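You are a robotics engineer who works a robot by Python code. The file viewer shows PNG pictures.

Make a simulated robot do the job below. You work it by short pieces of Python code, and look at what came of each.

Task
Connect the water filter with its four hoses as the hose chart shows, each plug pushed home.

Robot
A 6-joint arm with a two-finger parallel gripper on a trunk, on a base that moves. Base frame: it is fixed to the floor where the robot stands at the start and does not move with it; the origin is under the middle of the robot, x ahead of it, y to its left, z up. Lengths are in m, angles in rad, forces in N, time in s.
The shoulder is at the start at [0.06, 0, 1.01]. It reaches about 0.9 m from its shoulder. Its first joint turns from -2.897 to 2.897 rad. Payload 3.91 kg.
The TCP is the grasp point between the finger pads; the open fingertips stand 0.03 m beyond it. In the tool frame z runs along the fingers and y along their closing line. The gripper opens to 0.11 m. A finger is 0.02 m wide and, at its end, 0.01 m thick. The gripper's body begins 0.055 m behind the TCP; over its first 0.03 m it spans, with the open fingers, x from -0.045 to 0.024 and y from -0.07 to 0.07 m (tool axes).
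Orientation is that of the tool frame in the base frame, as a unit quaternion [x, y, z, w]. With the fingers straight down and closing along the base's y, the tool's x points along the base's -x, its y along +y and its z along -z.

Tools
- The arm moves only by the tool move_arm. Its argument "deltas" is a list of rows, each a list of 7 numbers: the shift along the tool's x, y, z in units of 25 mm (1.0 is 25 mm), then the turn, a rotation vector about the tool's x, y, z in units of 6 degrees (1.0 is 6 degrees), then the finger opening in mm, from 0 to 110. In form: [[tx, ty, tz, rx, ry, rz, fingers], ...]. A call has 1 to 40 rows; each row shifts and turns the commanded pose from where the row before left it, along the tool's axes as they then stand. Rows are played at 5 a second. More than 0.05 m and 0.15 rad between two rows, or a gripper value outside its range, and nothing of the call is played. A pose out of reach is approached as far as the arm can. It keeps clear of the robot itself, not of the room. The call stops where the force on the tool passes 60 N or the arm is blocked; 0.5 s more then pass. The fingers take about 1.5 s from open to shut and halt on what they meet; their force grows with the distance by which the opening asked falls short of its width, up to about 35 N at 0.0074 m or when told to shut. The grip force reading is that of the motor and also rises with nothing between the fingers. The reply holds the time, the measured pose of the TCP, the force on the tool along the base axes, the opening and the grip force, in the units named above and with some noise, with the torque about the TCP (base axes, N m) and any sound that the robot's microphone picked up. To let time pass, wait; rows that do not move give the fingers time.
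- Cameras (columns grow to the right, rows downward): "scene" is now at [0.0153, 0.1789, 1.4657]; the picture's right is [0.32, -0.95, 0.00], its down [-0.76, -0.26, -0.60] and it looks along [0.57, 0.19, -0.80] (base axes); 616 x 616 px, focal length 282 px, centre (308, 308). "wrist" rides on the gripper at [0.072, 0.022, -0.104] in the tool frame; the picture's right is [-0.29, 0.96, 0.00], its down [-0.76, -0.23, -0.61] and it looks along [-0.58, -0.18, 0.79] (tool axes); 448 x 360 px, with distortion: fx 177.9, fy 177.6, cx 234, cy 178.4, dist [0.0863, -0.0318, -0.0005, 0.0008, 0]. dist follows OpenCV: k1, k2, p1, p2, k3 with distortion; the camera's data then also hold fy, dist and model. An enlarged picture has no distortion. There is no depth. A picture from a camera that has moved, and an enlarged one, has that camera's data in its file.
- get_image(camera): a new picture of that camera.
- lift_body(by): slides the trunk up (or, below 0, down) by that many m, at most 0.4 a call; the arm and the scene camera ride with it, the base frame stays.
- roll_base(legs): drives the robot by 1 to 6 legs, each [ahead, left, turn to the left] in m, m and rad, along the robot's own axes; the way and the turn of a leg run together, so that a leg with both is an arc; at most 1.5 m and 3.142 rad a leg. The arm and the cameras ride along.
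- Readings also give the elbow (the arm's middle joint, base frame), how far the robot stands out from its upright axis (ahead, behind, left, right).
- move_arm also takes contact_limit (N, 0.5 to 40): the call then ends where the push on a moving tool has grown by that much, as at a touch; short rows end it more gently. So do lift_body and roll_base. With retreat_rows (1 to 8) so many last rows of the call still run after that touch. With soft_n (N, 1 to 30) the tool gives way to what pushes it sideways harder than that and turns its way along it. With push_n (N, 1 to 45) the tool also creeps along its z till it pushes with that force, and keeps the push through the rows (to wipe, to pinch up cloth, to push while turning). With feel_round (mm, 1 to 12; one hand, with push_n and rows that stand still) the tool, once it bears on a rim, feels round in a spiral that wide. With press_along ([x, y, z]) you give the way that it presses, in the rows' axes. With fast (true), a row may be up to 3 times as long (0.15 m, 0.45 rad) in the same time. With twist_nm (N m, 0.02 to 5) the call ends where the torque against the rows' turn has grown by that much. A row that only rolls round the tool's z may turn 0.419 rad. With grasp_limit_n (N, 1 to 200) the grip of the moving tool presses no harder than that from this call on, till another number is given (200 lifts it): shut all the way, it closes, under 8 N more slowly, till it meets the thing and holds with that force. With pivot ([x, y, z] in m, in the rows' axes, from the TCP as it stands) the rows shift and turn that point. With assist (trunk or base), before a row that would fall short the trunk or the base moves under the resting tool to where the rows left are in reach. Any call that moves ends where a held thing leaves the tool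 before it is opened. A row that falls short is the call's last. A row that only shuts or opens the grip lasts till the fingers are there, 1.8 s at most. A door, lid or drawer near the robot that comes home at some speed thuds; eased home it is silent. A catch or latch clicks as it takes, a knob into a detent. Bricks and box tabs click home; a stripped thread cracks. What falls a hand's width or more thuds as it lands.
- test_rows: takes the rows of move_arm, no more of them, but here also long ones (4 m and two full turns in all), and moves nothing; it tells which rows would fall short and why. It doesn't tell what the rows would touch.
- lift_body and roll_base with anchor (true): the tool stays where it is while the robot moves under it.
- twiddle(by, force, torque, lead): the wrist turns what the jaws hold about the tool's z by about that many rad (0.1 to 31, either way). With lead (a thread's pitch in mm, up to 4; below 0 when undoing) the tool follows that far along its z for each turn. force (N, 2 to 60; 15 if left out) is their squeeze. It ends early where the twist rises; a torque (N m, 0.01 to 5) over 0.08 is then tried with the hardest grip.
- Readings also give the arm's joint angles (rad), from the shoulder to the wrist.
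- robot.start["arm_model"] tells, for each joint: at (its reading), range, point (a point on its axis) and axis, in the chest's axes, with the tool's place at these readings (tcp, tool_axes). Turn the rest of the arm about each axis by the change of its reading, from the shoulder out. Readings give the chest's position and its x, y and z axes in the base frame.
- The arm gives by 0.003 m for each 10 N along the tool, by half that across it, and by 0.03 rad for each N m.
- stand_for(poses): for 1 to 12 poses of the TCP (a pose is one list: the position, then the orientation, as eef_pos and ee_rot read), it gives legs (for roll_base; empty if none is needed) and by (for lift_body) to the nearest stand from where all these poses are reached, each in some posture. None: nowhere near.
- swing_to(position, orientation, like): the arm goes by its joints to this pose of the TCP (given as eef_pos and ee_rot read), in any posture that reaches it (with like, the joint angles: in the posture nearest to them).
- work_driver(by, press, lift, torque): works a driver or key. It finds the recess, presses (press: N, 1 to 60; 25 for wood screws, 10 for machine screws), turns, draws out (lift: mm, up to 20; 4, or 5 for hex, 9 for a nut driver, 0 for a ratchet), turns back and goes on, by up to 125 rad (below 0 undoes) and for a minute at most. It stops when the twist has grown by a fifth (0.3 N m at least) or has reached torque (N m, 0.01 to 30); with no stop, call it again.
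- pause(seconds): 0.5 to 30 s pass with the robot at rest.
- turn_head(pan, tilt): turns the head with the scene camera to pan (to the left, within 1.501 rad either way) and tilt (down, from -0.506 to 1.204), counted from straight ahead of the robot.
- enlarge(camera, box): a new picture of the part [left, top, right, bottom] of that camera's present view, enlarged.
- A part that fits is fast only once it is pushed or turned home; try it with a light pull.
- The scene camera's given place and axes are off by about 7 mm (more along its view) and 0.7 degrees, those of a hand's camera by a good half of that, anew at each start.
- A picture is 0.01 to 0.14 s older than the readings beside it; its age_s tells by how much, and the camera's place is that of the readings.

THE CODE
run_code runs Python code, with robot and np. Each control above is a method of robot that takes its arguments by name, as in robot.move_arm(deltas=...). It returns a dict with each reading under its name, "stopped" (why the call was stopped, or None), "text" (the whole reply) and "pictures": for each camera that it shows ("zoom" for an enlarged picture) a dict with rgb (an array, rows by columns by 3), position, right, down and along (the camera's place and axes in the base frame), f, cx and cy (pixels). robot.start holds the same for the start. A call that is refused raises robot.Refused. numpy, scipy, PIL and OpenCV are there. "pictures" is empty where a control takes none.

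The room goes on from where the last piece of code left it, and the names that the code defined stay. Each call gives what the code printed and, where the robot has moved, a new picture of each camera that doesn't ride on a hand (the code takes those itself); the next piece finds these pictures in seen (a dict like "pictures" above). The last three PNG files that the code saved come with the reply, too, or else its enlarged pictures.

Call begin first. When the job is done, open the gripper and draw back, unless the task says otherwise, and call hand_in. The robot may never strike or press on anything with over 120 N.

Request:
begin()

```text
The code runs in /workdir/runs/start0.
clock: 0.0
eef_pos: [0.3908, 0.0752, 1.0803]
ee_rot: [-0.001, 1.0, -0.001, -0.001]
force: [0.0, 1.1, 0.5]
ft_torque: [0.0, 0.0, 0.0]
gripper_width: 0.11
grasp_force: 0.1
joint angles: [-0.222, 0.119, 0.0, 1.632, 0.0, 1.391, 0.222]
elbow: [0.0719, 0.0017, 1.3729]
trunk travel left (down, up): [-0.45, 0.14]
robot x, y, heading: [-0.0009, 0.0001, 0.003]
stands out: [0.437, 0.296, 0.296, 0.296]
chest position: [0.0004, 0.0001, 1.0091]
chest axes: [[1.0, 0.0, -0.0003], [0.0, 1.0, -0.0006], [0.0003, 0.0006, 1.0]]
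head pan, tilt: [0.326, 0.925]
at 0 s; pictures: scene
```

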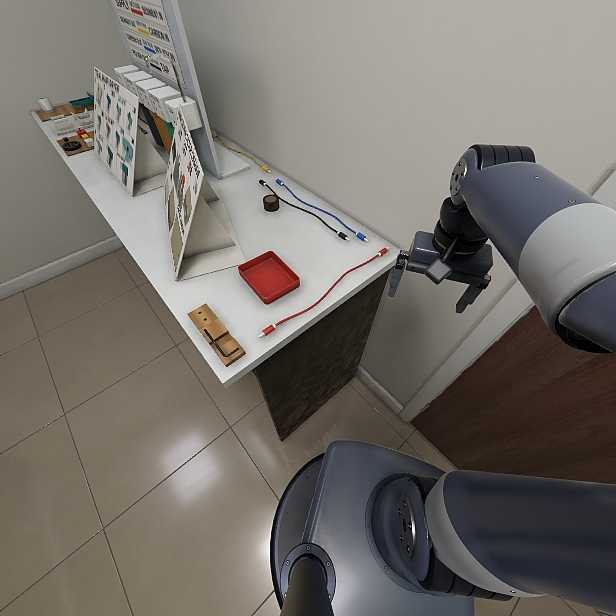

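```python
print(robot.start.keys())
print(robot.start['arm_model'])
print({k:v for k,v in robot.start['pictures']['scene'].items() if k!='rgb'})
r=robot.enlarge(camera='scene', box=[20,0,260,240])
r=robot.enlarge(camera='scene', box=[170,130,410,390])
```

```text
dict_keys(['stopped', 'text', 'clock', 'eef_pos', 'ee_rot', 'force', 'ft_torque', 'gripper_width', 'grasp_force', 'joint angles', 'elbow', 'trunk travel left (down, up)', 'robot x, y, heading', 'stands out', 'chest position', 'chest axes', 'head pan, tilt', 'pictures', 'arm_model'])
{'at': [-0.22183, 0.11921, 0.0, 1.63118, 0.0, 1.3912, 0.22183], 'range': [[-2.86234, 2.86234], [-1.46608, 2.05949], [0.0, 0.0], [0.03491, 2.6529], [-2.86234, 2.86234], [-2.00713, 2.00713], [-3.00197, 3.00197]], 'point': [[0.0598, -0.0005, -0.1655], [0.0597, -0.0006, 0.0002], [0.0724, 0.0022, 0.1086], [0.0728, 0.0022, 0.3652], [0.1708, 0.0243, 0.3165], [0.3901, 0.0738, 0.2757], [0.3901, 0.0738, 0.2057]], 'axis': [[0.0003, 0.0006, -1.0], [-0.22, 0.9755, 0.0005], [0.0, 0.0, 0.0], [-0.22, 0.9755, 0.0005], [0.9598, 0.2166, -0.1783], [-0.22, 0.9755, 0.0005], [0.0002, 0.0005, -1.0]], 'slides': [False, False, False, False, False, False, False], 'tcp': [0.3902, 0.0739, 0.0707], 'tool_axes': [[-1.0, 0.0, -0.0002], [0.0, 1.0, 0.0005], [0.0002, 0.0005, -1.0]]}
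{'position': array([0.0153, 0.1789, 1.4657]), 'right': array([ 3.200e-01, -9.474e-01,  5.000e-04]), 'down': array([-0.7572, -0.256 , -0.6009]), 'along': array([ 0.5695,  0.1919, -0.7993]), 'f': 281.6, 'cx': 308.0, 'cy': 308.0, 'age_s': 0.035}
at 0 s; pictures: 002_zoom.png, 003_zoom.png
```

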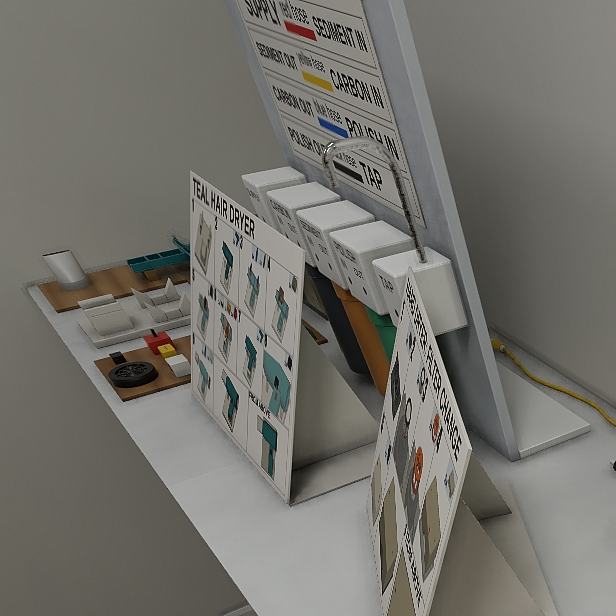

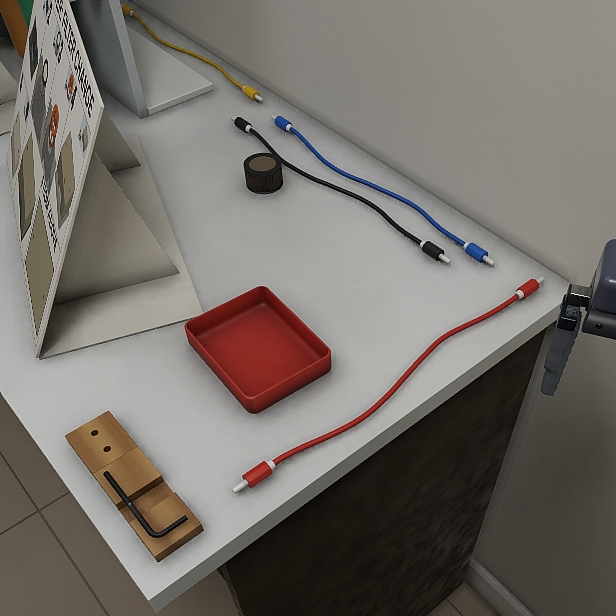

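```python
import numpy as np, cv2
from PIL import Image
from scipy.spatial.transform import Rotation as R
np.set_printoptions(precision=4, suppress=True)
def save(p,name):
    Image.fromarray(p['rgb'] if isinstance(p,dict) else p).save(name)
views={}
for i,(pan,tilt) in enumerate([(1.0,0.55),(1.5,0.7),(-0.8,0.7)]):
    r=robot.turn_head(pan=pan,tilt=tilt)
    p=robot.get_image(camera='scene')['pictures']['scene']
    views[i]=p
    save(p,f'v{i}.png')
    print({k:v for k,v in p.items() if k!='rgb'})
print(r['text'])
```

```text
{'position': array([-0.0074,  0.2352,  1.4992]), 'right': array([ 0.8423, -0.539 ,  0.0001]), 'down': array([-0.2814, -0.44  , -0.8528]), 'along': array([ 0.4597,  0.7183, -0.5223]), 'f': 281.6, 'cx': 308.0, 'cy': 308.0, 'age_s': 0.048}
{'position': array([-0.053 ,  0.2446,  1.4848]), 'right': array([ 0.9974, -0.0725, -0.0002]), 'down': array([-0.047 , -0.6441, -0.7635]), 'along': array([ 0.0552,  0.7615, -0.6458]), 'f': 281.6, 'cx': 308.0, 'cy': 308.0, 'age_s': 0.042}
{'position': array([0.0038, 0.0882, 1.4849]), 'right': array([-0.7178, -0.6962,  0.0006]), 'down': array([-0.4494,  0.4628, -0.7641]), 'along': array([ 0.5317, -0.5488, -0.6451]), 'f': 281.6, 'cx': 308.0, 'cy': 308.0, 'age_s': 0.033}
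clock: 5.3
eef_pos: [0.3904, 0.075, 1.08]
ee_rot: [-0.001, 1.0, -0.002, -0.001]
force: [0.3, -0.5, 0.1]
ft_torque: [0.01, 0.02, -0.03]
gripper_width: 0.11
grasp_force: 0.1
joint angles: [-0.222, 0.119, 0.0, 1.634, 0.0, 1.391, 0.222]
elbow: [0.0719, 0.0017, 1.3729]
trunk travel left (down, up): [-0.45, 0.14]
robot x, y, heading: [-0.0009, 0.0001, 0.003]
stands out: [0.437, 0.296, 0.296, 0.296]
chest position: [0.0004, 0.0001, 1.0091]
chest axes: [[1.0, 0.0, -0.0003], [0.0, 1.0, -0.0006], [0.0003, 0.0006, 1.0]]
head pan, tilt: [-0.801, 0.702]
at 5 s; pictures: scene, v0.png, v1.png, v2.png
```

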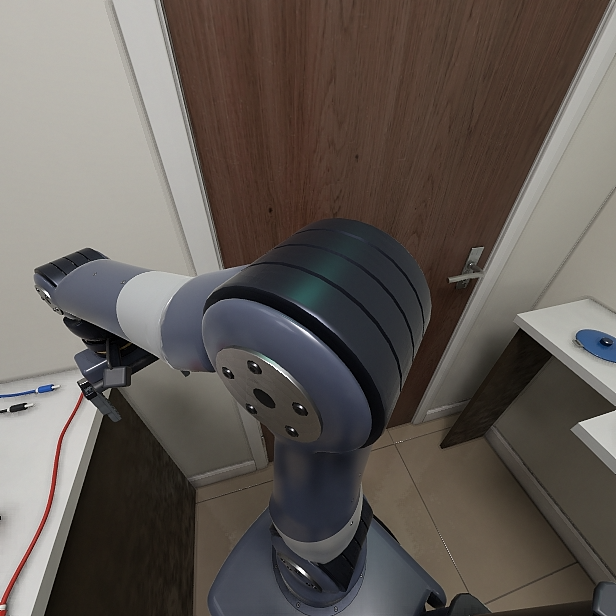

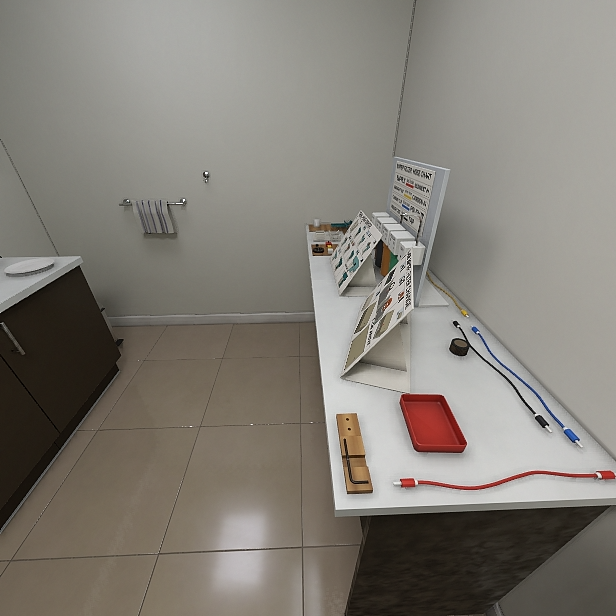

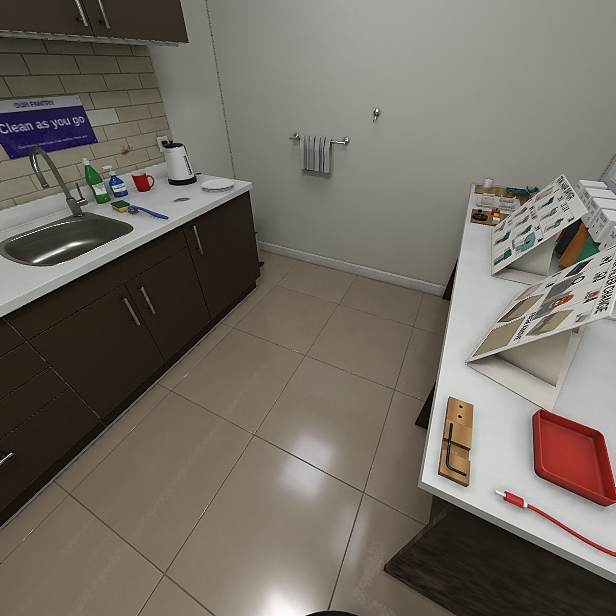

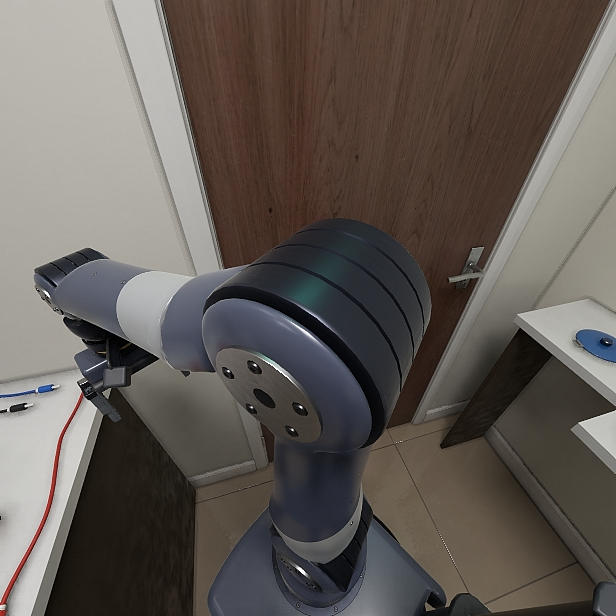

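```python
def ray(p,u,v):
    if 'dist' in p and p.get('dist') is not None and np.any(np.array(p['dist'])!=0):
        K=np.array([[p['f'],0,p['cx']],[0,p.get('fy',p['f']),p['cy']],[0,0,1]])
        x,y=cv2.undistortPoints(np.array([[[u,v]]],float),K,np.array(p['dist'],float))[0,0]
    else:
        x=(u-p['cx'])/p['f']; y=(v-p['cy'])/p.get('fy',p['f'])
    d=np.array(p['along'])+x*np.array(p['right'])+y*np.array(p['down'])
    return np.array(p['position']),d/np.linalg.norm(d)
def onz(p,u,v,z):
    o,d=ray(p,u,v); return o+d*(z-o[2])/d[2]
def tri(obs):
    A=np.zeros((3,3));b=np.zeros(3);rs=[]
    for p,u,v in obs:
        o,d=ray(p,u,v);M=np.eye(3)-np.outer(d,d);A+=M;b+=M@o;rs.append((o,M))
    x=np.linalg.solve(A,b)
    return x,[round(float(np.linalg.norm(M@(x-o))),4) for o,M in rs]
def proj(p,X):
    d=np.array(X)-np.array(p['position'])
    x,y,z=d@p['right'],d@p['down'],d@p['along']
    x/=z;y/=z
    if 'dist' in p and p.get('dist') is not None:
        k1,k2,p1,p2,k3=p['dist'];r2=x*x+y*y
        s=1+k1*r2+k2*r2*r2+k3*r2**3
        x,y=x*s+2*p1*x*y+p2*(r2+2*x*x), y*s+p1*(r2+2*y*y)+2*p2*x*y
    return np.array([p['cx']+p['f']*x,p['cy']+p.get('fy',p['f'])*y])
s0=robot.start['pictures']['scene']
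print(tri([(s0,222,383),(views[0],335,510),(views[1],420,482)]))
print('foot',onz(s0,281,441,0),onz(s0,357,376,0), onz(views[1],384,568,0), onz(views[1],415,424,0),onz(views[1],443,297,0))
for z in (0.75,0.8,0.85,0.9):
    print(z,onz(s0,222,383,z),onz(s0,400,247,z),onz(views[0],306,224,z),onz(views[1],472,183,z))
print('kitchen',onz(views[1],0,525,0),onz(views[1],258,283,0),onz(views[1],260,250,0),onz(views[1],443,296,0))
print('door',onz(views[2],195,485,0),onz(views[2],420,423,0),onz(views[2],441,447,0))
```

```text
(array([0.1743, 0.424 , 0.8911]), [0.0032, 0.0005, 0.0028])
foot [0.2605 0.3979 0.    ] [0.7019 0.1249 0.    ] [0.2559 0.4064 0.    ] [0.5883 0.9691 0.    ] [1.2369 2.0568 0.    ]
0.75 [0.2168 0.487  0.75  ] [0.9119 0.1124 0.75  ] [1.4961 2.6216 0.75  ] [1.5193 2.6505 0.75  ]
0.8 [0.2027 0.4655 0.8   ] [0.8493 0.117  0.8   ] [1.3958 2.4623 0.8   ] [1.4123 2.4868 0.8   ]
0.85 [0.1886 0.444  0.85  ] [0.7866 0.1217 0.85  ] [1.2954 2.3031 0.85  ] [1.3054 2.323  0.85  ]
0.9 [0.1745 0.4224 0.9   ] [0.724  0.1263 0.9   ] [1.1951 2.1438 0.9   ] [1.1984 2.1593 0.9   ]
kitchen [-1.3429  0.6591  0.    ] [-0.3554  2.3808  0.    ] [-0.3725  2.9999  0.    ] [1.243  2.0703 0.    ]
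door [0.7126 0.1165 0.    ] [ 0.1011 -0.8998  0.    ] [-0.0385 -0.855   0.    ]
at 5 s; pictures: none, as the robot has not moved
```

```python
r=robot.roll_base(legs=[[0,0,1.04]])
print(r['text'])
for i,(pan,tilt) in enumerate([(1.5,0.9),(-0.3,0.8)]):
    r=robot.turn_head(pan=pan,tilt=tilt)
    p=robot.get_image(camera='scene')['pictures']['scene']
    views[10+i]=p
    save(p,f'v{i}.png')
```

```text
clock: 8.2
eef_pos: [0.143, 0.3717, 1.0797]
ee_rot: [-0.487, 0.874, -0.001, 0.001]
force: [0.0, 0.1, -0.8]
ft_torque: [0.02, 0.01, -0.03]
gripper_width: 0.11
grasp_force: 0.1
joint angles: [-0.223, 0.119, 0.0, 1.634, -0.002, 1.391, 0.223]
elbow: [0.0352, 0.062, 1.3746]
trunk travel left (down, up): [-0.45, 0.14]
robot x, y, heading: [-0.0009, -0.0024, 1.021]
stands out: [0.437, 0.296, 0.296, 0.296]
chest position: [-0.0005, 0.0003, 1.0104]
chest axes: [[0.5268, 0.85, -0.0002], [-0.85, 0.5268, -0.0006], [-0.0004, 0.0005, 1.0]]
head pan, tilt: [-0.801, 0.702]
at 13 s; pictures: scene, v0.png, v1.png
```

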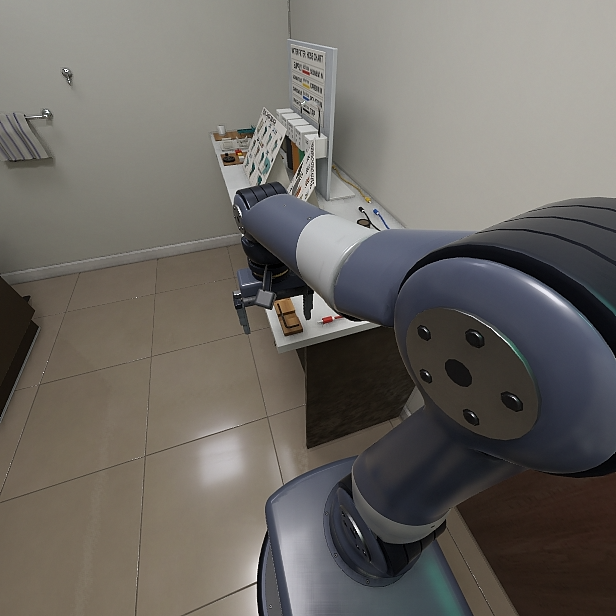

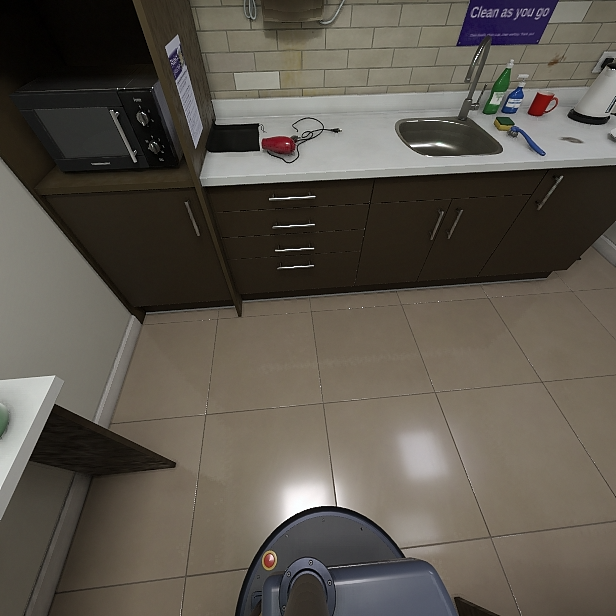

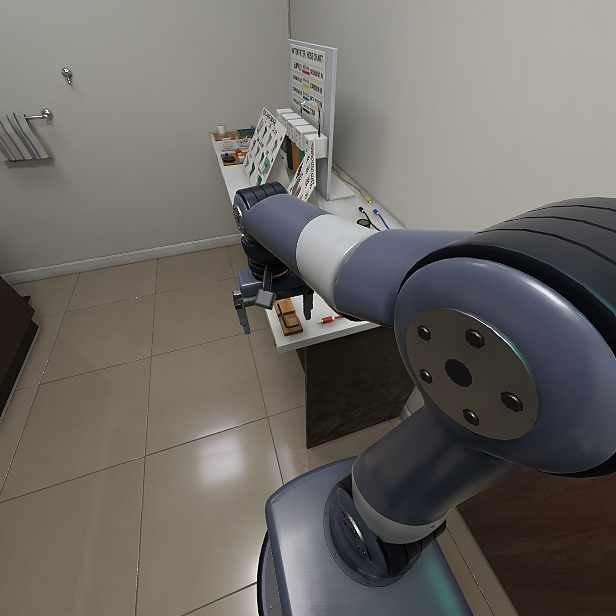

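```python
print(onz(views[10],176,465,0),onz(views[10],63,378,0.9))
r=robot.roll_base(legs=[[0.15,0.68,0],[1.1,0,0],[0,0,-1.55]])
print(r['text'])
r=robot.turn_head(pan=0,tilt=0.45)
```

```text
[-0.7777 -0.2749  0.    ] [-0.7449 -0.1967  0.9   ]
clock: 25.6
eef_pos: [0.4706, 1.252, 1.0792]
ee_rot: [0.291, 0.957, 0.0, 0.001]
force: [-0.3, -0.3, -1.0]
ft_torque: [-0.01, -0.02, -0.01]
gripper_width: 0.11
grasp_force: 0.2
joint angles: [-0.222, 0.119, 0.0, 1.634, 0.0, 1.391, 0.222]
elbow: [0.167, 1.3676, 1.3749]
trunk travel left (down, up): [-0.45, 0.14]
robot x, y, heading: [0.1056, 1.4069, -0.593]
stands out: [0.437, 0.296, 0.296, 0.296]
chest position: [0.1036, 1.4066, 1.0105]
chest axes: [[0.8304, -0.5572, -0.0003], [0.5572, 0.8304, -0.0005], [0.0005, 0.0003, 1.0]]
head pan, tilt: [-0.3, 0.798]
at 27 s; pictures: scene
```

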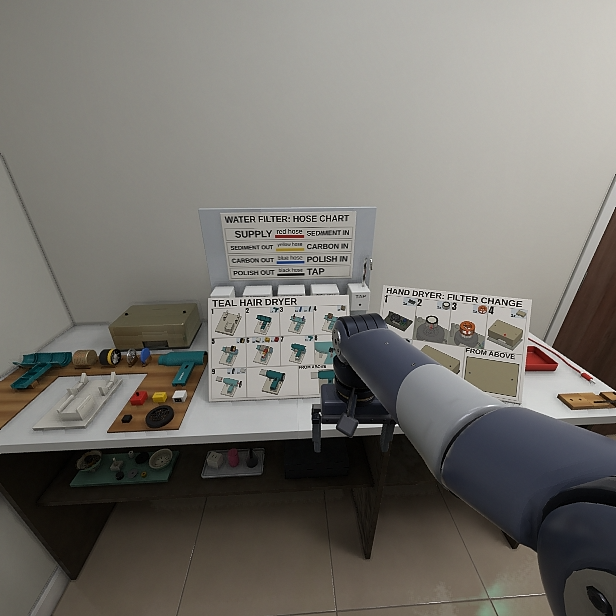

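```python
views[20]=seen['scene']
r=robot.lift_body(by=0.13)
print(r['text'])
views[21]=robot.get_image(camera='scene')['pictures']['scene']
r=robot.enlarge(camera='scene', box=[190,220,390,420])
w=robot.get_image(camera='wrist')['pictures']['wrist']
print({k:v for k,v in w.items() if k!='rgb'})
save(r['pictures']['zoom'],'z.png');save(w,'w.png')
```

```text
clock: 29.0
eef_pos: [0.4698, 1.2525, 1.2089]
ee_rot: [0.291, 0.957, -0.001, -0.001]
force: [-0.4, 0.7, 0.0]
ft_torque: [0.0, 0.04, 0.0]
gripper_width: 0.11
grasp_force: 0.2
joint angles: [-0.222, 0.119, 0.0, 1.634, 0.0, 1.389, 0.222]
elbow: [0.1697, 1.3677, 1.503]
trunk travel left (down, up): [-0.58, 0.01]
robot x, y, heading: [0.1056, 1.4069, -0.592]
stands out: [0.437, 0.296, 0.296, 0.296]
chest position: [0.104, 1.4072, 1.1395]
chest axes: [[0.831, -0.5563, -0.0003], [0.5563, 0.831, -0.0006], [0.0006, 0.0003, 1.0]]
head pan, tilt: [0.002, 0.45]
{'position': array([0.4237, 1.3116, 1.3135]), 'right': array([ 0.7735,  0.6338, -0.0015]), 'down': array([ 0.5046, -0.6145,  0.6064]), 'along': array([ 0.3835, -0.4698, -0.7952]), 'f': 177.9, 'cx': 234.0, 'cy': 178.4, 'fy': 177.6, 'dist': array([ 0.0863, -0.0318, -0.0005,  0.0008,  0.    ]), 'model': 'radial', 'age_s': 0.027}
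at 29 s; pictures: scene, z.png, w.png
```

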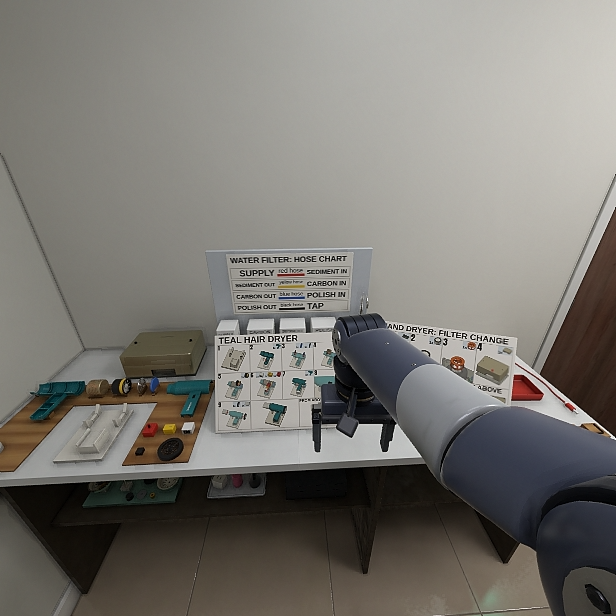

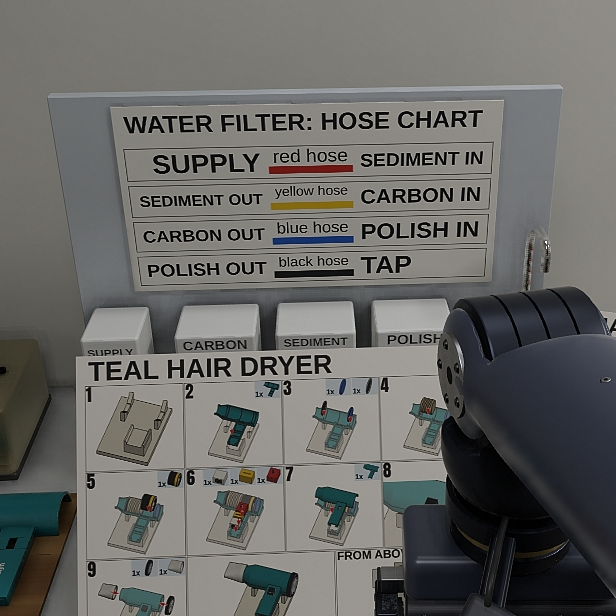

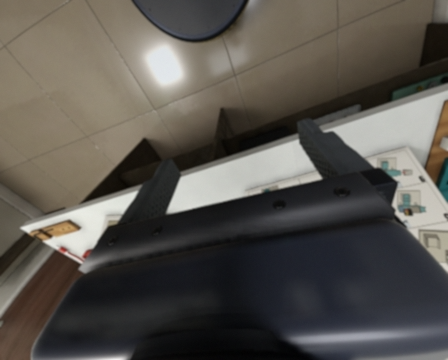

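```python
z=240/616
def sz(u,v): return (s0,20+u*z,v*z)
v20,v21=views[20],views[21]
print('table front', onz(v21,0,478,0.895),onz(v21,400,458,0.895),onz(v20,0,447,0.895),onz(v20,616,423,0.895))
pts={}
pts['signTL']=tri([(v20,208,297),(v21,214,334),sz(191,171)])
pts['signTR']=tri([(v20,349,294),sz(304,250)])
pts['signBL']=tri([(v20,209,402),(v21,216,433),sz(191,390)])
pts['boardTL']=tri([(v20,198,209),(v21,205,251),(views[0],394,157),(views[11],288,39)])
pts['boardTR']=tri([(v20,377,207),(v21,373,247),(views[0],448,169),(views[11],336,49)])
pts['supplyTLfront']=tri([(v21,215.5,330),sz(242,176)])
pts['sign2TL']=tri([(v20,385,285),sz(412,267)])
pts['sign2TR']=tri([(v20,532,299),(v21,517,338),sz(472,450)])
pts['sign2BR']=tri([(v20,521,404),(s0,176,280),(views[0],341,377)])
for k,v in pts.items(): print(k,v)
```

```text
table front [1.0846 1.9345 0.895 ] [0.5259 0.9907 0.895 ] [1.0418 1.8815 0.895 ] [0.2168 0.511  0.895 ]
signTL (array([1.0167, 1.3362, 1.1767]), [0.0005, 0.0031, 0.003])
signTR (array([0.8038, 0.9754, 1.1747]), [0.0017, 0.0017])
signBL (array([0.8858, 1.4095, 0.9178]), [0.003, 0.001, 0.0031])
boardTL (array([1.1524, 1.2911, 1.4103]), [0.0038, 0.0023, 0.0021, 0.0039])
boardTR (array([0.8774, 0.8155, 1.4106]), [0.0018, 0.002, 0.0006, 0.0007])
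supplyTLfront (array([1.0794, 1.3156, 1.1569]), [0.0005, 0.0005])
sign2TL (array([0.7974, 0.8263, 1.1743]), [0.0013, 0.0013])
sign2TR (array([0.4812, 0.5583, 1.1732]), [0.0033, 0.0016, 0.0045])
sign2BR (array([0.3856, 0.6738, 0.9128]), [0.0009, 0.0005, 0.0006])
at 29 s; pictures: none, as the robot has not moved
```

```python
YAW=np.radians(-30.0); C0=np.array([0.175,0.423,0])
RT=R.from_euler('z',YAW).as_matrix()
def toT(x): return RT.T@(np.array(x,float)-C0)
def toB(x): return RT@np.array(x,float)+C0
def camT(p):
    q=dict(p); q['position']=toT(p['position'])
    for k in ('right','down','along'): q[k]=RT.T@np.array(p[k])
    return q
last={}
def upd(r):
    last.clear(); last.update(r); return r
def pose(r=None):
    r=r or last
    return toT(r['eef_pos']), RT.T@R.from_quat(r['ee_rot']).as_matrix()
def base(r=None):
    r=r or last
    x,y,h=r['robot x, y, heading']; b=toT([x,y,0]); return np.array([b[0],b[1],h-YAW])
def stat(r=None,tag=''):
    r=r or last
    p,M=pose(r)
    print(tag,'p',p,'z',M[:,2].round(3),'x',M[:,0].round(3),'F',(RT.T@np.array(r['force'])).round(1),'w',r['gripper_width'],'gf',r['grasp_force'],'q',np.round(r['joint angles'],2),'stop',r['stopped'])
def Rzx(zv,xv):
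    zv=np.array(zv,float);zv/=np.linalg.norm(zv)
    xv=np.array(xv,float);xv=xv-zv*(xv@zv);xv/=np.linalg.norm(xv)
    return np.stack([xv,np.cross(zv,xv),zv],1)
DOWN=Rzx([0,0,-1],[-1,0,0])
G={'f':110}
def mkrows(wps,p0=None,M0=None,step=0.03,astep=0.1):
    # wps: list of (pos,Rot,fingers)
    if p0 is None: p0,M0=pose()
    rows=[]
    for (p1,M1,f) in wps:
        p1=np.array(p1,float)
        if M1 is None: M1=M0
        rv=R.from_matrix(M0.T@M1).as_rotvec()
        n=max(1,int(np.ceil(max(np.linalg.norm(p1-p0)/step,np.linalg.norm(rv)/astep)-1e-6)))
        M=M0.copy()
        for i in range(n):
            d=M.T@((p1-p0)/n)
            rows.append(list(d/0.025)+list(np.degrees(rv/n)/6)+[f])
            M=M@R.from_rotvec(rv/n).as_matrix()
        p0,M0=p1,M1
    return [[float(a) for a in r] for r in rows]
def test(wps):
    rows=mkrows(wps,step=0.045,astep=0.14)
    t=robot.test_rows(deltas=rows[:40]); print(t['text']); return t
def goto(p,M=None,f=None,step=0.03,astep=0.1,quiet=False,**kw):
    if f is not None: G['f']=f
    rows=mkrows([(p,M,G['f'])],step=step,astep=astep)
    for i in range(0,len(rows),40):
        r=upd(robot.move_arm(deltas=rows[i:i+40],**kw))
        if r['stopped']: break
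    if not quiet or r['stopped']: stat()
    return r
def img(cam='wrist',name=None):
    p=camT(robot.get_image(camera=cam)['pictures'][cam])
    if name: save(p,name)
    return p
def zoom(cam,box,name=None):
    p=camT(robot.enlarge(camera=cam,box=[int(b) for b in box])['pictures']['zoom'])
    if name: save(p,name)
    return p
def rollto(X,Y,h,**kw):
    b=base(); d=np.array([X,Y])-b[:2]; c,s=np.cos(b[2]),np.sin(b[2])
    legs=[]
    if np.linalg.norm(d)>0.005: legs.append([float(c*d[0]+s*d[1]),float(-s*d[0]+c*d[1]),0.0])
    if abs(h-b[2])>0.02: legs.append([0,0,float(h-b[2])])
    r=upd(robot.roll_base(legs=legs,**kw)); print('base',base(),r['stopped']); return r
upd(robot.pause(seconds=0.5)); stat(); print(base())
for k,v in pts.items(): print(k,toT(v[0]))
p,M=pose()
goto([p[0],p[1],1.32],DOWN)
rollto(-0.38,0.92,0)
stat()
test([([0.22,1.0,1.31],DOWN,110)])
```

```text
p [-0.1595  0.8656  1.2093] z [-0.001 -0.002 -1.   ] x [-0.998  0.067  0.001] F [ 0.4 -0.   0.1] w 0.11 gf 0.0 q [-0.22  0.12  0.    1.63  0.    1.39  0.22] stop None
[-0.5521  0.8174 -0.0684]
signTL [0.2723 1.2117 1.1767]
signTR [0.2683 0.7928 1.1747]
signBL [0.1223 1.2098 0.9178]
boardTL [0.4124 1.2405 1.4103]
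boardTR [0.412  0.6911 1.4106]
supplyTLfront [0.3369 1.2252 1.1569]
sign2TL [0.3373 0.6604 1.1743]
sign2TR [0.1975 0.2703 1.1732]
sign2BR [0.057  0.3225 0.9128]
 p [-0.1596  0.8659  1.3223] z [ 0.002 -0.001 -1.   ] x [-1.     0.005 -0.002] F [-0.1 -0.8  0.8] w 0.11 gf 0.0 q [-0.22  0.08  0.    1.33 -0.    1.72  0.16] stop None
base [-0.3814  0.9198  0.0086] None
 p [0.0073 0.9983 1.3227] z [ 0.003 -0.003 -1.   ] x [-0.997 -0.072 -0.003] F [ 0.6 -0.6  0.6] w 0.11 gf 0.0 q [-0.22  0.09  0.    1.33 -0.    1.72  0.16] stop None
every row is in reach
at 33 s; pictures: scene
```

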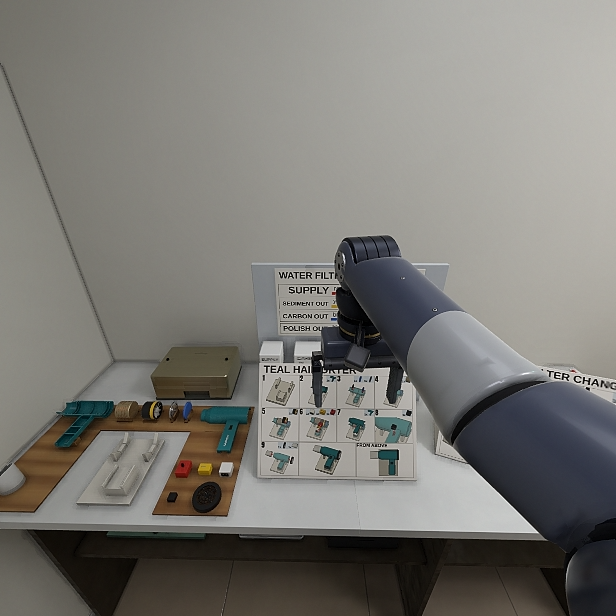

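```python
views[22]=seen['scene']
goto([0.24,1.0,1.31],DOWN,contact_limit=8)
w1=img('wrist','w.png')
z1=zoom('wrist',[100,20,400,260],'z.png')
```

```text
p [0.2371 0.9992 1.3109] z [-0.002 -0.001 -1.   ] x [-1.    -0.004  0.002] F [0.  0.4 0.2] w 0.11 gf 0.1 q [-0.13  0.81  0.    0.36 -0.    1.97  0.13] stop None
at 43 s; pictures: scene, w.png, z.png
```

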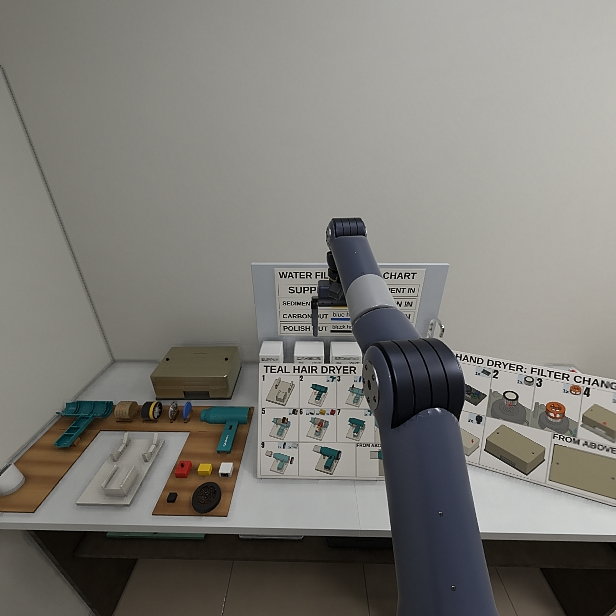

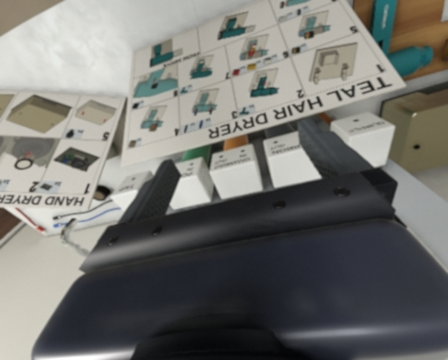

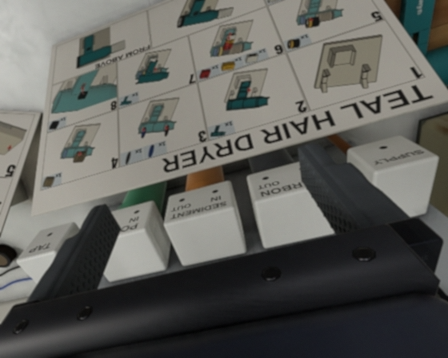

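```python
def show(p,name,scale=2,rot=True):
    a=p['rgb']
    a=cv2.resize(a,None,fx=scale,fy=scale,interpolation=cv2.INTER_CUBIC)
    if rot: a=a[::-1,::-1]
    save(np.ascontiguousarray(a),name)
z2=zoom('wrist',[200,120,300,200]); show(z2,'z2.png')
z3=zoom('wrist',[310,90,410,170]); show(z3,'z3.png')
print({k:v for k,v in z2.items() if k!='rgb'}, z2['rgb'].shape)
```

```text
{'position': array([0.1664, 1.0214, 1.4139]), 'right': array([ 0.2878,  0.9577, -0.0025]), 'down': array([ 0.761 , -0.227 ,  0.6078]), 'along': array([ 0.5816, -0.1768, -0.794 ]), 'f': 801.7, 'cx': 153.6, 'cy': 261.0, 'age_s': 0.035} (358, 448, 3)
at 43 s; pictures: z2.png, z3.png
```

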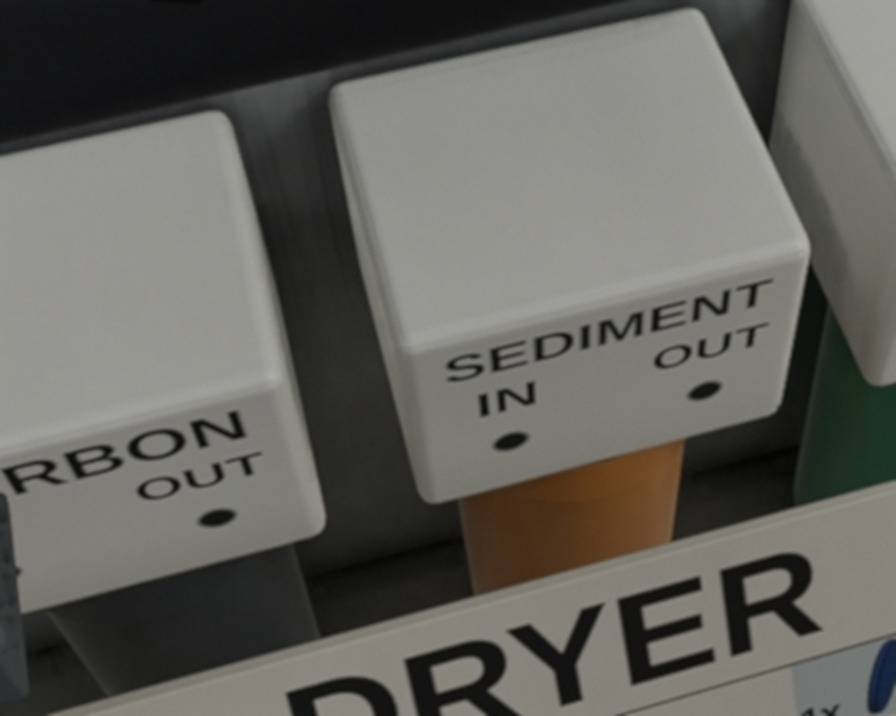

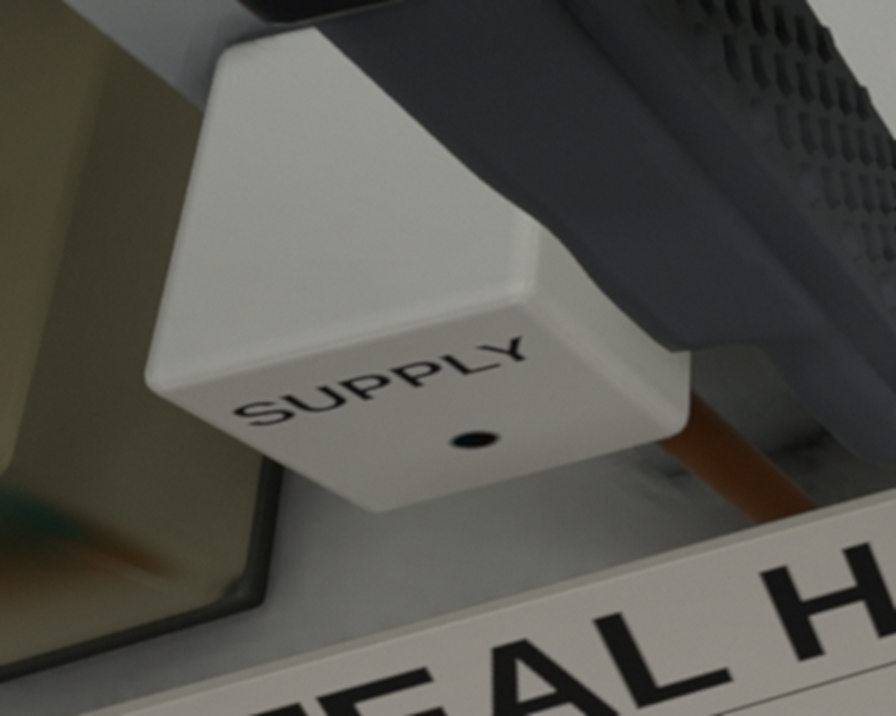

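```python
W={}
W[0]=(w1,z1)
for i,Y in enumerate([1.15,0.85]):
    goto([0.25,Y,1.26],DOWN,step=0.02)
    a=img('wrist'); b=zoom('wrist',[130,60,380,260]); W[i+1]=(a,b)
    show(b,f'z{i}.png',rot=False)
```

```text
p [0.2513 1.1501 1.2592] z [ 0.003  0.005 -1.   ] x [-1.     0.007 -0.003] F [-0.6  0.5  0. ] w 0.11 gf 0.1 q [-0.37  1.04  0.    0.1   0.    2.    0.38] stop None
 p [0.2529 0.8494 1.2611] z [-0.    -0.006 -1.   ] x [-1.     0.005  0.   ] F [ 1.1 -0.4 -1.1] w 0.11 gf 0.0 q [ 0.13  0.82  0.    0.5  -0.    1.83 -0.12] stop None
at 50 s; pictures: scene, z0.png, z1.png
```

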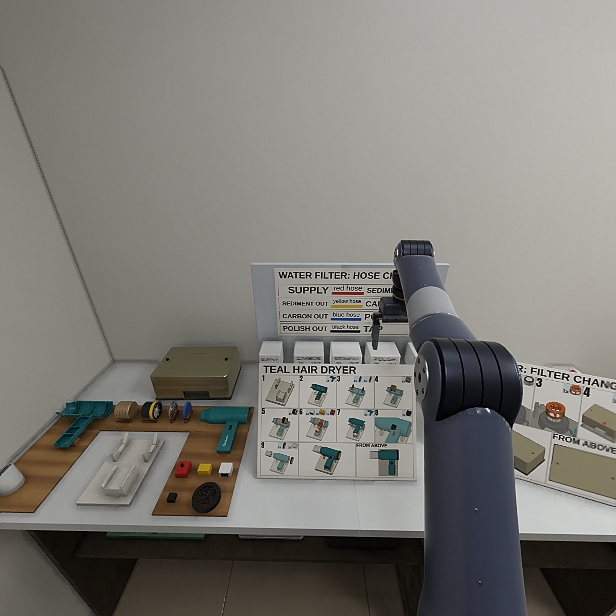

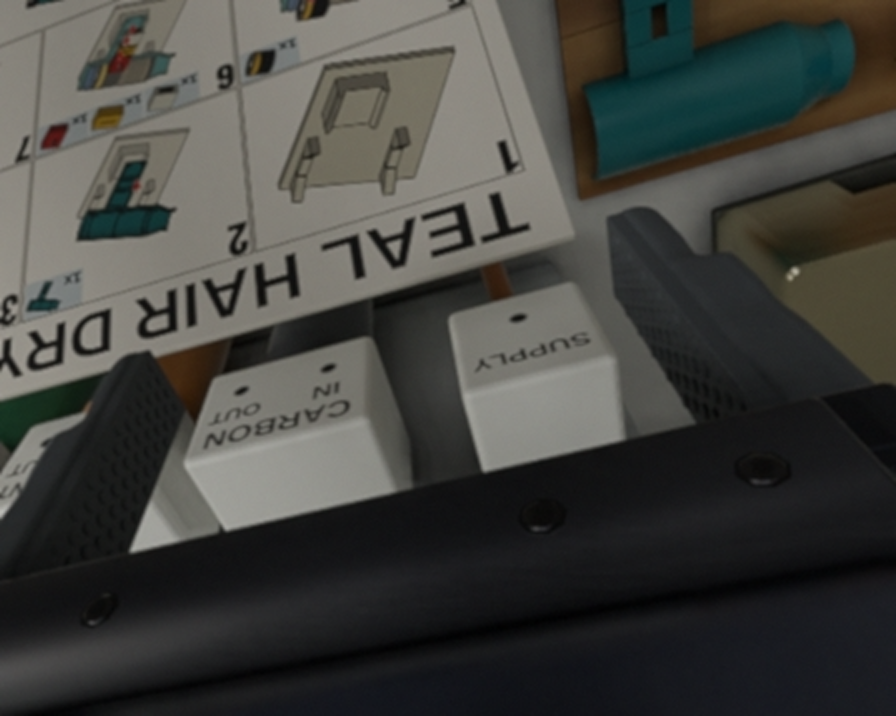

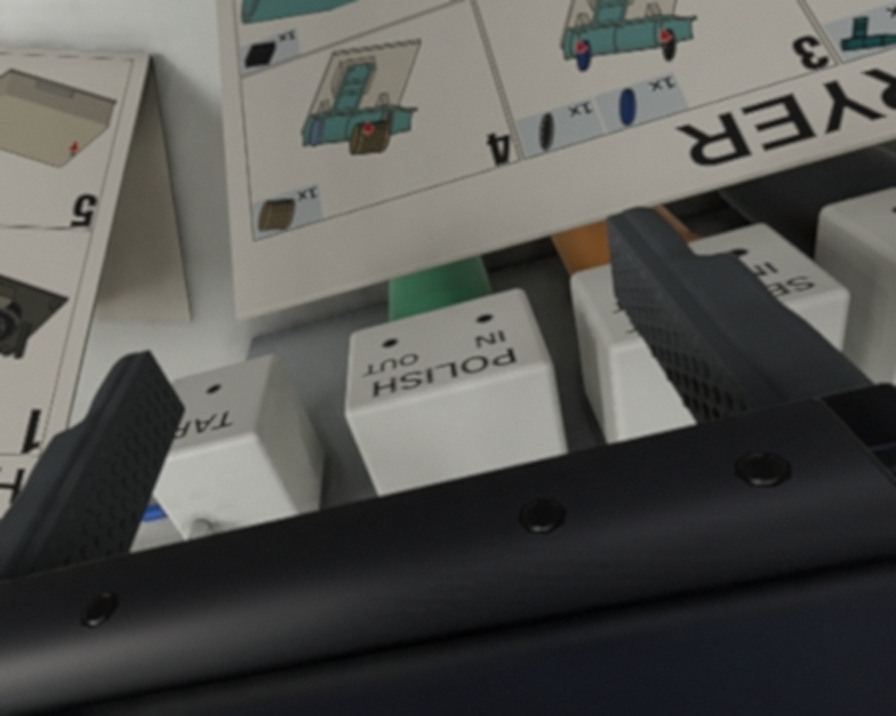

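```python
def un(p,u,v,rot=False,s=2):
    h,w=p['rgb'].shape[:2]
    if rot: u,v=w*s-1-u,h*s-1-v
    return (p,(u+0.5)/s-0.5,(v+0.5)/s-0.5)
def blob(o,r=8):
    p,u,v=o; g=p['rgb'].astype(float).mean(2)
    u0,v0=int(round(u)),int(round(v))
    sub=g[v0-r:v0+r+1,u0-r:u0+r+1]
    bg=np.median(sub); mn=sub[r-3:r+4,r-3:r+4].min()
    m=(sub<(bg+mn)/2).astype(np.uint8)
    n,lab=cv2.connectedComponents(m)
    yy,xx=np.unravel_index(np.argmin(sub[r-3:r+4,r-3:r+4]),(7,7)); L=lab[yy+r-3,xx+r-3]
    mk=cv2.dilate((lab==L).astype(np.uint8),np.ones((3,3)))>0
    wt=np.clip(bg-sub,0,None)*mk
    Y,X=np.mgrid[v0-r:v0+r+1,u0-r:u0+r+1]
    return (p,(X*wt).sum()/wt.sum(),(Y*wt).sum()/wt.sum())
A=W[1][1];B=W[2][1]
obs={'SUP':[blob(un(A,518,318)),blob(un(z3,474,440,True),16)],
'CIN':[blob(un(A,329,368))],
'COUT':[blob(un(A,241,390)),blob(un(z2,217,517,True),16)],
'SIN':[blob(un(B,740,252)),blob(un(z2,510,441,True),16),un(A,45,442)],
'SOUT':[blob(un(z2,704,390,True),16)],
'PIN':[blob(un(B,485,318))],'POUT':[blob(un(B,390,343))],'TAP':[blob(un(B,213,389))]}
for k,o in obs.items():
    if len(o)>1: print(k,tri(o))
def onx(o,X):
    a,d=ray(*o); return a+d*(X-a[0])/d[0]
for k,o in obs.items(): print(k,[onx(a,0.335) for a in o])
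print('supply top front corners',tri([un(A,618,362),un(z3,148,380,True)]),tri([un(A,461,398),un(z3,527,295,True)]))
print('sign TL',tri([un(A,575,238),(w1,409,84)]),'TR',tri([un(B,240,318),(w1,121,166)]))
```

```text
SUP (array([0.3397, 1.1928, 1.0926]), [0.0, 0.0])
COUT (array([0.3395, 1.0532, 1.0922]), [0.0, 0.0])
SIN (array([0.3181, 0.9791, 1.1295]), [0.0073, 0.0117, 0.0061])
SUP [array([0.335 , 1.1922, 1.1004]), array([0.335 , 1.1882, 1.1012])]
CIN [array([0.335 , 1.1015, 1.1   ])]
COUT [array([0.335 , 1.0566, 1.0998]), array([0.335 , 1.0524, 1.1005])]
SIN [array([0.335 , 0.9835, 1.1003]), array([0.335 , 0.9877, 1.1002]), array([0.335 , 0.9456, 1.0991])]
SOUT [array([0.335 , 0.9424, 1.0999])]
PIN [array([0.335 , 0.8753, 1.0945])]
POUT [array([0.335 , 0.8294, 1.0943])]
TAP [array([0.335 , 0.7364, 1.0941])]
supply top front corners (array([0.3437, 1.2245, 1.1382]), [0.0008, 0.0008]) (array([0.3394, 1.1603, 1.142 ]), [0.0009, 0.0009])
sign TL (array([0.2735, 1.2094, 1.164 ]), [0.0011, 0.0011]) TR (array([0.2733, 0.7917, 1.1595]), [0.0005, 0.0005])
at 50 s; pictures: none, as the robot has not moved
```

```python
goto([0.15,0.95,1.27],DOWN,f=0)
rollto(-0.31,0.92,0)
goto([0.25,0.965,1.25],DOWN)
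goto([0.338,0.965,1.215],DOWN,contact_limit=4,step=0.01)
a=img('wrist','w.png')
r=goto([0.338,0.965,1.165],DOWN,contact_limit=3,step=0.002)
print(r['text'])
p,M=pose()
goto([0.306,0.965,p[2]+0.02],DOWN,step=0.01)
```

```text
p [0.1507 0.9494 1.2684] z [ 0.001 -0.002 -1.   ] x [-1.    -0.006 -0.001] F [ 0.4  0.1 -0.5] w 0.0 gf 27.2 q [-0.05  0.46  0.    1.03 -0.    1.65  0.05] stop None
base [-0.3113  0.924   0.0066] None
 p [0.2514 0.9632 1.25  ] z [ 0.  0. -1.] x [-1.    -0.006  0.   ] F [ 0.6  0.2 -0.1] w 0.0 gf 27.4 q [-0.08  0.56  0.    0.95  0.    1.64  0.08] stop None
 p [0.3374 0.9662 1.2142] z [-0.002 -0.001 -1.   ] x [-1.     0.005  0.002] F [-0.7  0.5 -0.1] w 0.0 gf 27.5 q [-0.07  0.85  0.    0.58  0.    1.72  0.08] stop None
 p [0.3389 0.9644 1.1778] z [-0.002 -0.001 -1.   ] x [-1.     0.005  0.002] F [ 0.   0.7 -0.1] w 0.0 gf 27.4 q [-0.06  0.85  0.    0.68  0.    1.61  0.08] stop stopped in row 21: the force on the tool changed by as much as was asked; the commanded pose now lies on the row's line, as far along as the tool got
clock: 62.8
eef_pos: [0.9507, 1.0888, 1.1778]
ee_rot: [0.261, 0.965, 0.0, -0.001]
force: [0.4, 0.6, -0.1]
ft_torque: [0.01, -0.02, 0.03]
gripper_width: 0.0
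grasp_force: 27.4
joint angles: [-0.065, 0.852, 0.0, 0.684, 0.0, 1.607, 0.075]
elbow: [0.6475, 1.2385, 1.4009]
joints allow a turn about the tool's z of: [2.793, -2.967]
trunk travel left (down, up): [-0.58, 0.01]
robot x, y, heading: [0.3675, 1.3789, -0.517]
stands out: [0.696, 0.296, 0.296, 0.296]
chest position: [0.3666, 1.3767, 1.1401]
chest axes: [[0.8699, -0.4932, -0.0011], [0.4932, 0.8699, -0.0006], [0.0013, -0.0001, 1.0]]
head pan, tilt: [0.002, 0.45]
stopped in row 21: the force on the tool changed by as much as was asked; the commanded pose now lies on the row's line, as far along as the tool got
 p [0.3047 0.9664 1.1987] z [ 0.001 -0.002 -1.   ] x [-1.    -0.002 -0.001] F [0.3 0.4 0. ] w 0.0 gf 26.8 q [-0.07  0.74  0.    0.82 -0.    1.58  0.08] stop None
at 64 s; pictures: scene, w.png
```

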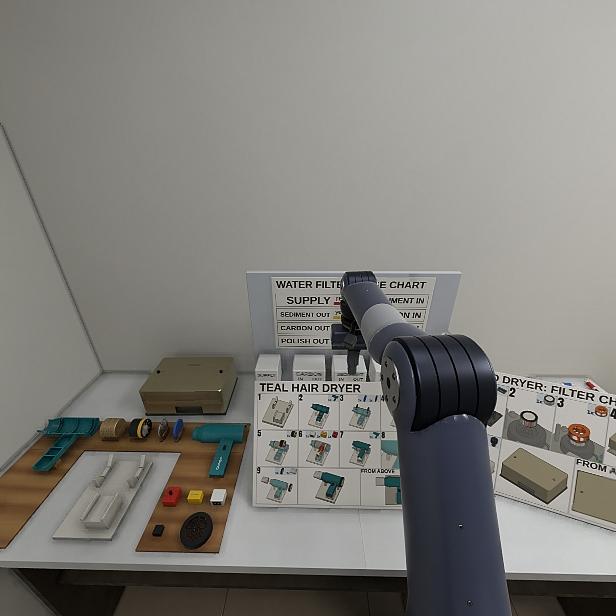

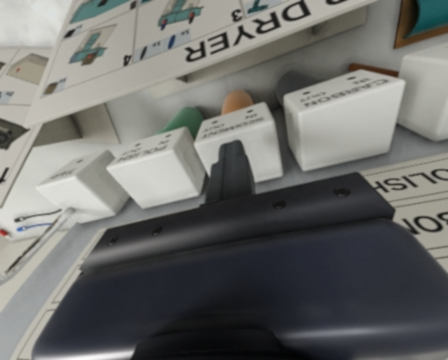

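```python
goto([0.306,0.965,1.16],DOWN,contact_limit=4,step=0.005)
r=goto([0.34,0.965,1.16],DOWN,contact_limit=3,step=0.002)
goto([0.306,0.965,1.16],DOWN,step=0.005)
sa=zoom('scene',[240,370,340,520],'sa.png')
r=goto([0.272,0.965,1.16],DOWN,contact_limit=3,step=0.002)
sb=zoom('scene',[240,370,340,520],'sb.png')
a=img('wrist','w.png')
```

```text
p [0.3063 0.9649 1.1593] z [ 0.001 -0.002 -1.   ] x [-1.    -0.006 -0.001] F [-0.4 -0.6 -0.9] w 0.0 gf 27.4 q [-0.07  0.75  0.    0.91 -0.    1.48  0.07] stop None
 p [0.325  0.9633 1.1576] z [-0.002  0.008 -1.   ] x [-1.     0.005  0.002] F [-0.8  0.2 -0.4] w 0.0 gf 27.3 q [-0.06  0.82  0.    0.8   0.01  1.52  0.07] stop stopped in row 12: the force on the tool changed by as much as was asked; the commanded pose now lies on the row's line, as far along as the tool got
 p [0.3064 0.9649 1.1616] z [ 0.007 -0.002 -1.   ] x [-1.     0.    -0.007] F [ 0.1  0.8 -0.2] w 0.0 gf 26.7 q [-0.07  0.75  0.    0.91 -0.    1.47  0.08] stop None
 p [0.273  0.966  1.1601] z [-0.003 -0.003 -1.   ] x [-1.    -0.006  0.003] F [1.3 0.  0.5] w 0.0 gf 27.4 q [-0.08  0.66  0.    1.07 -0.    1.42  0.08] stop None
at 74 s; pictures: scene, sa.png, sb.png, w.png
```

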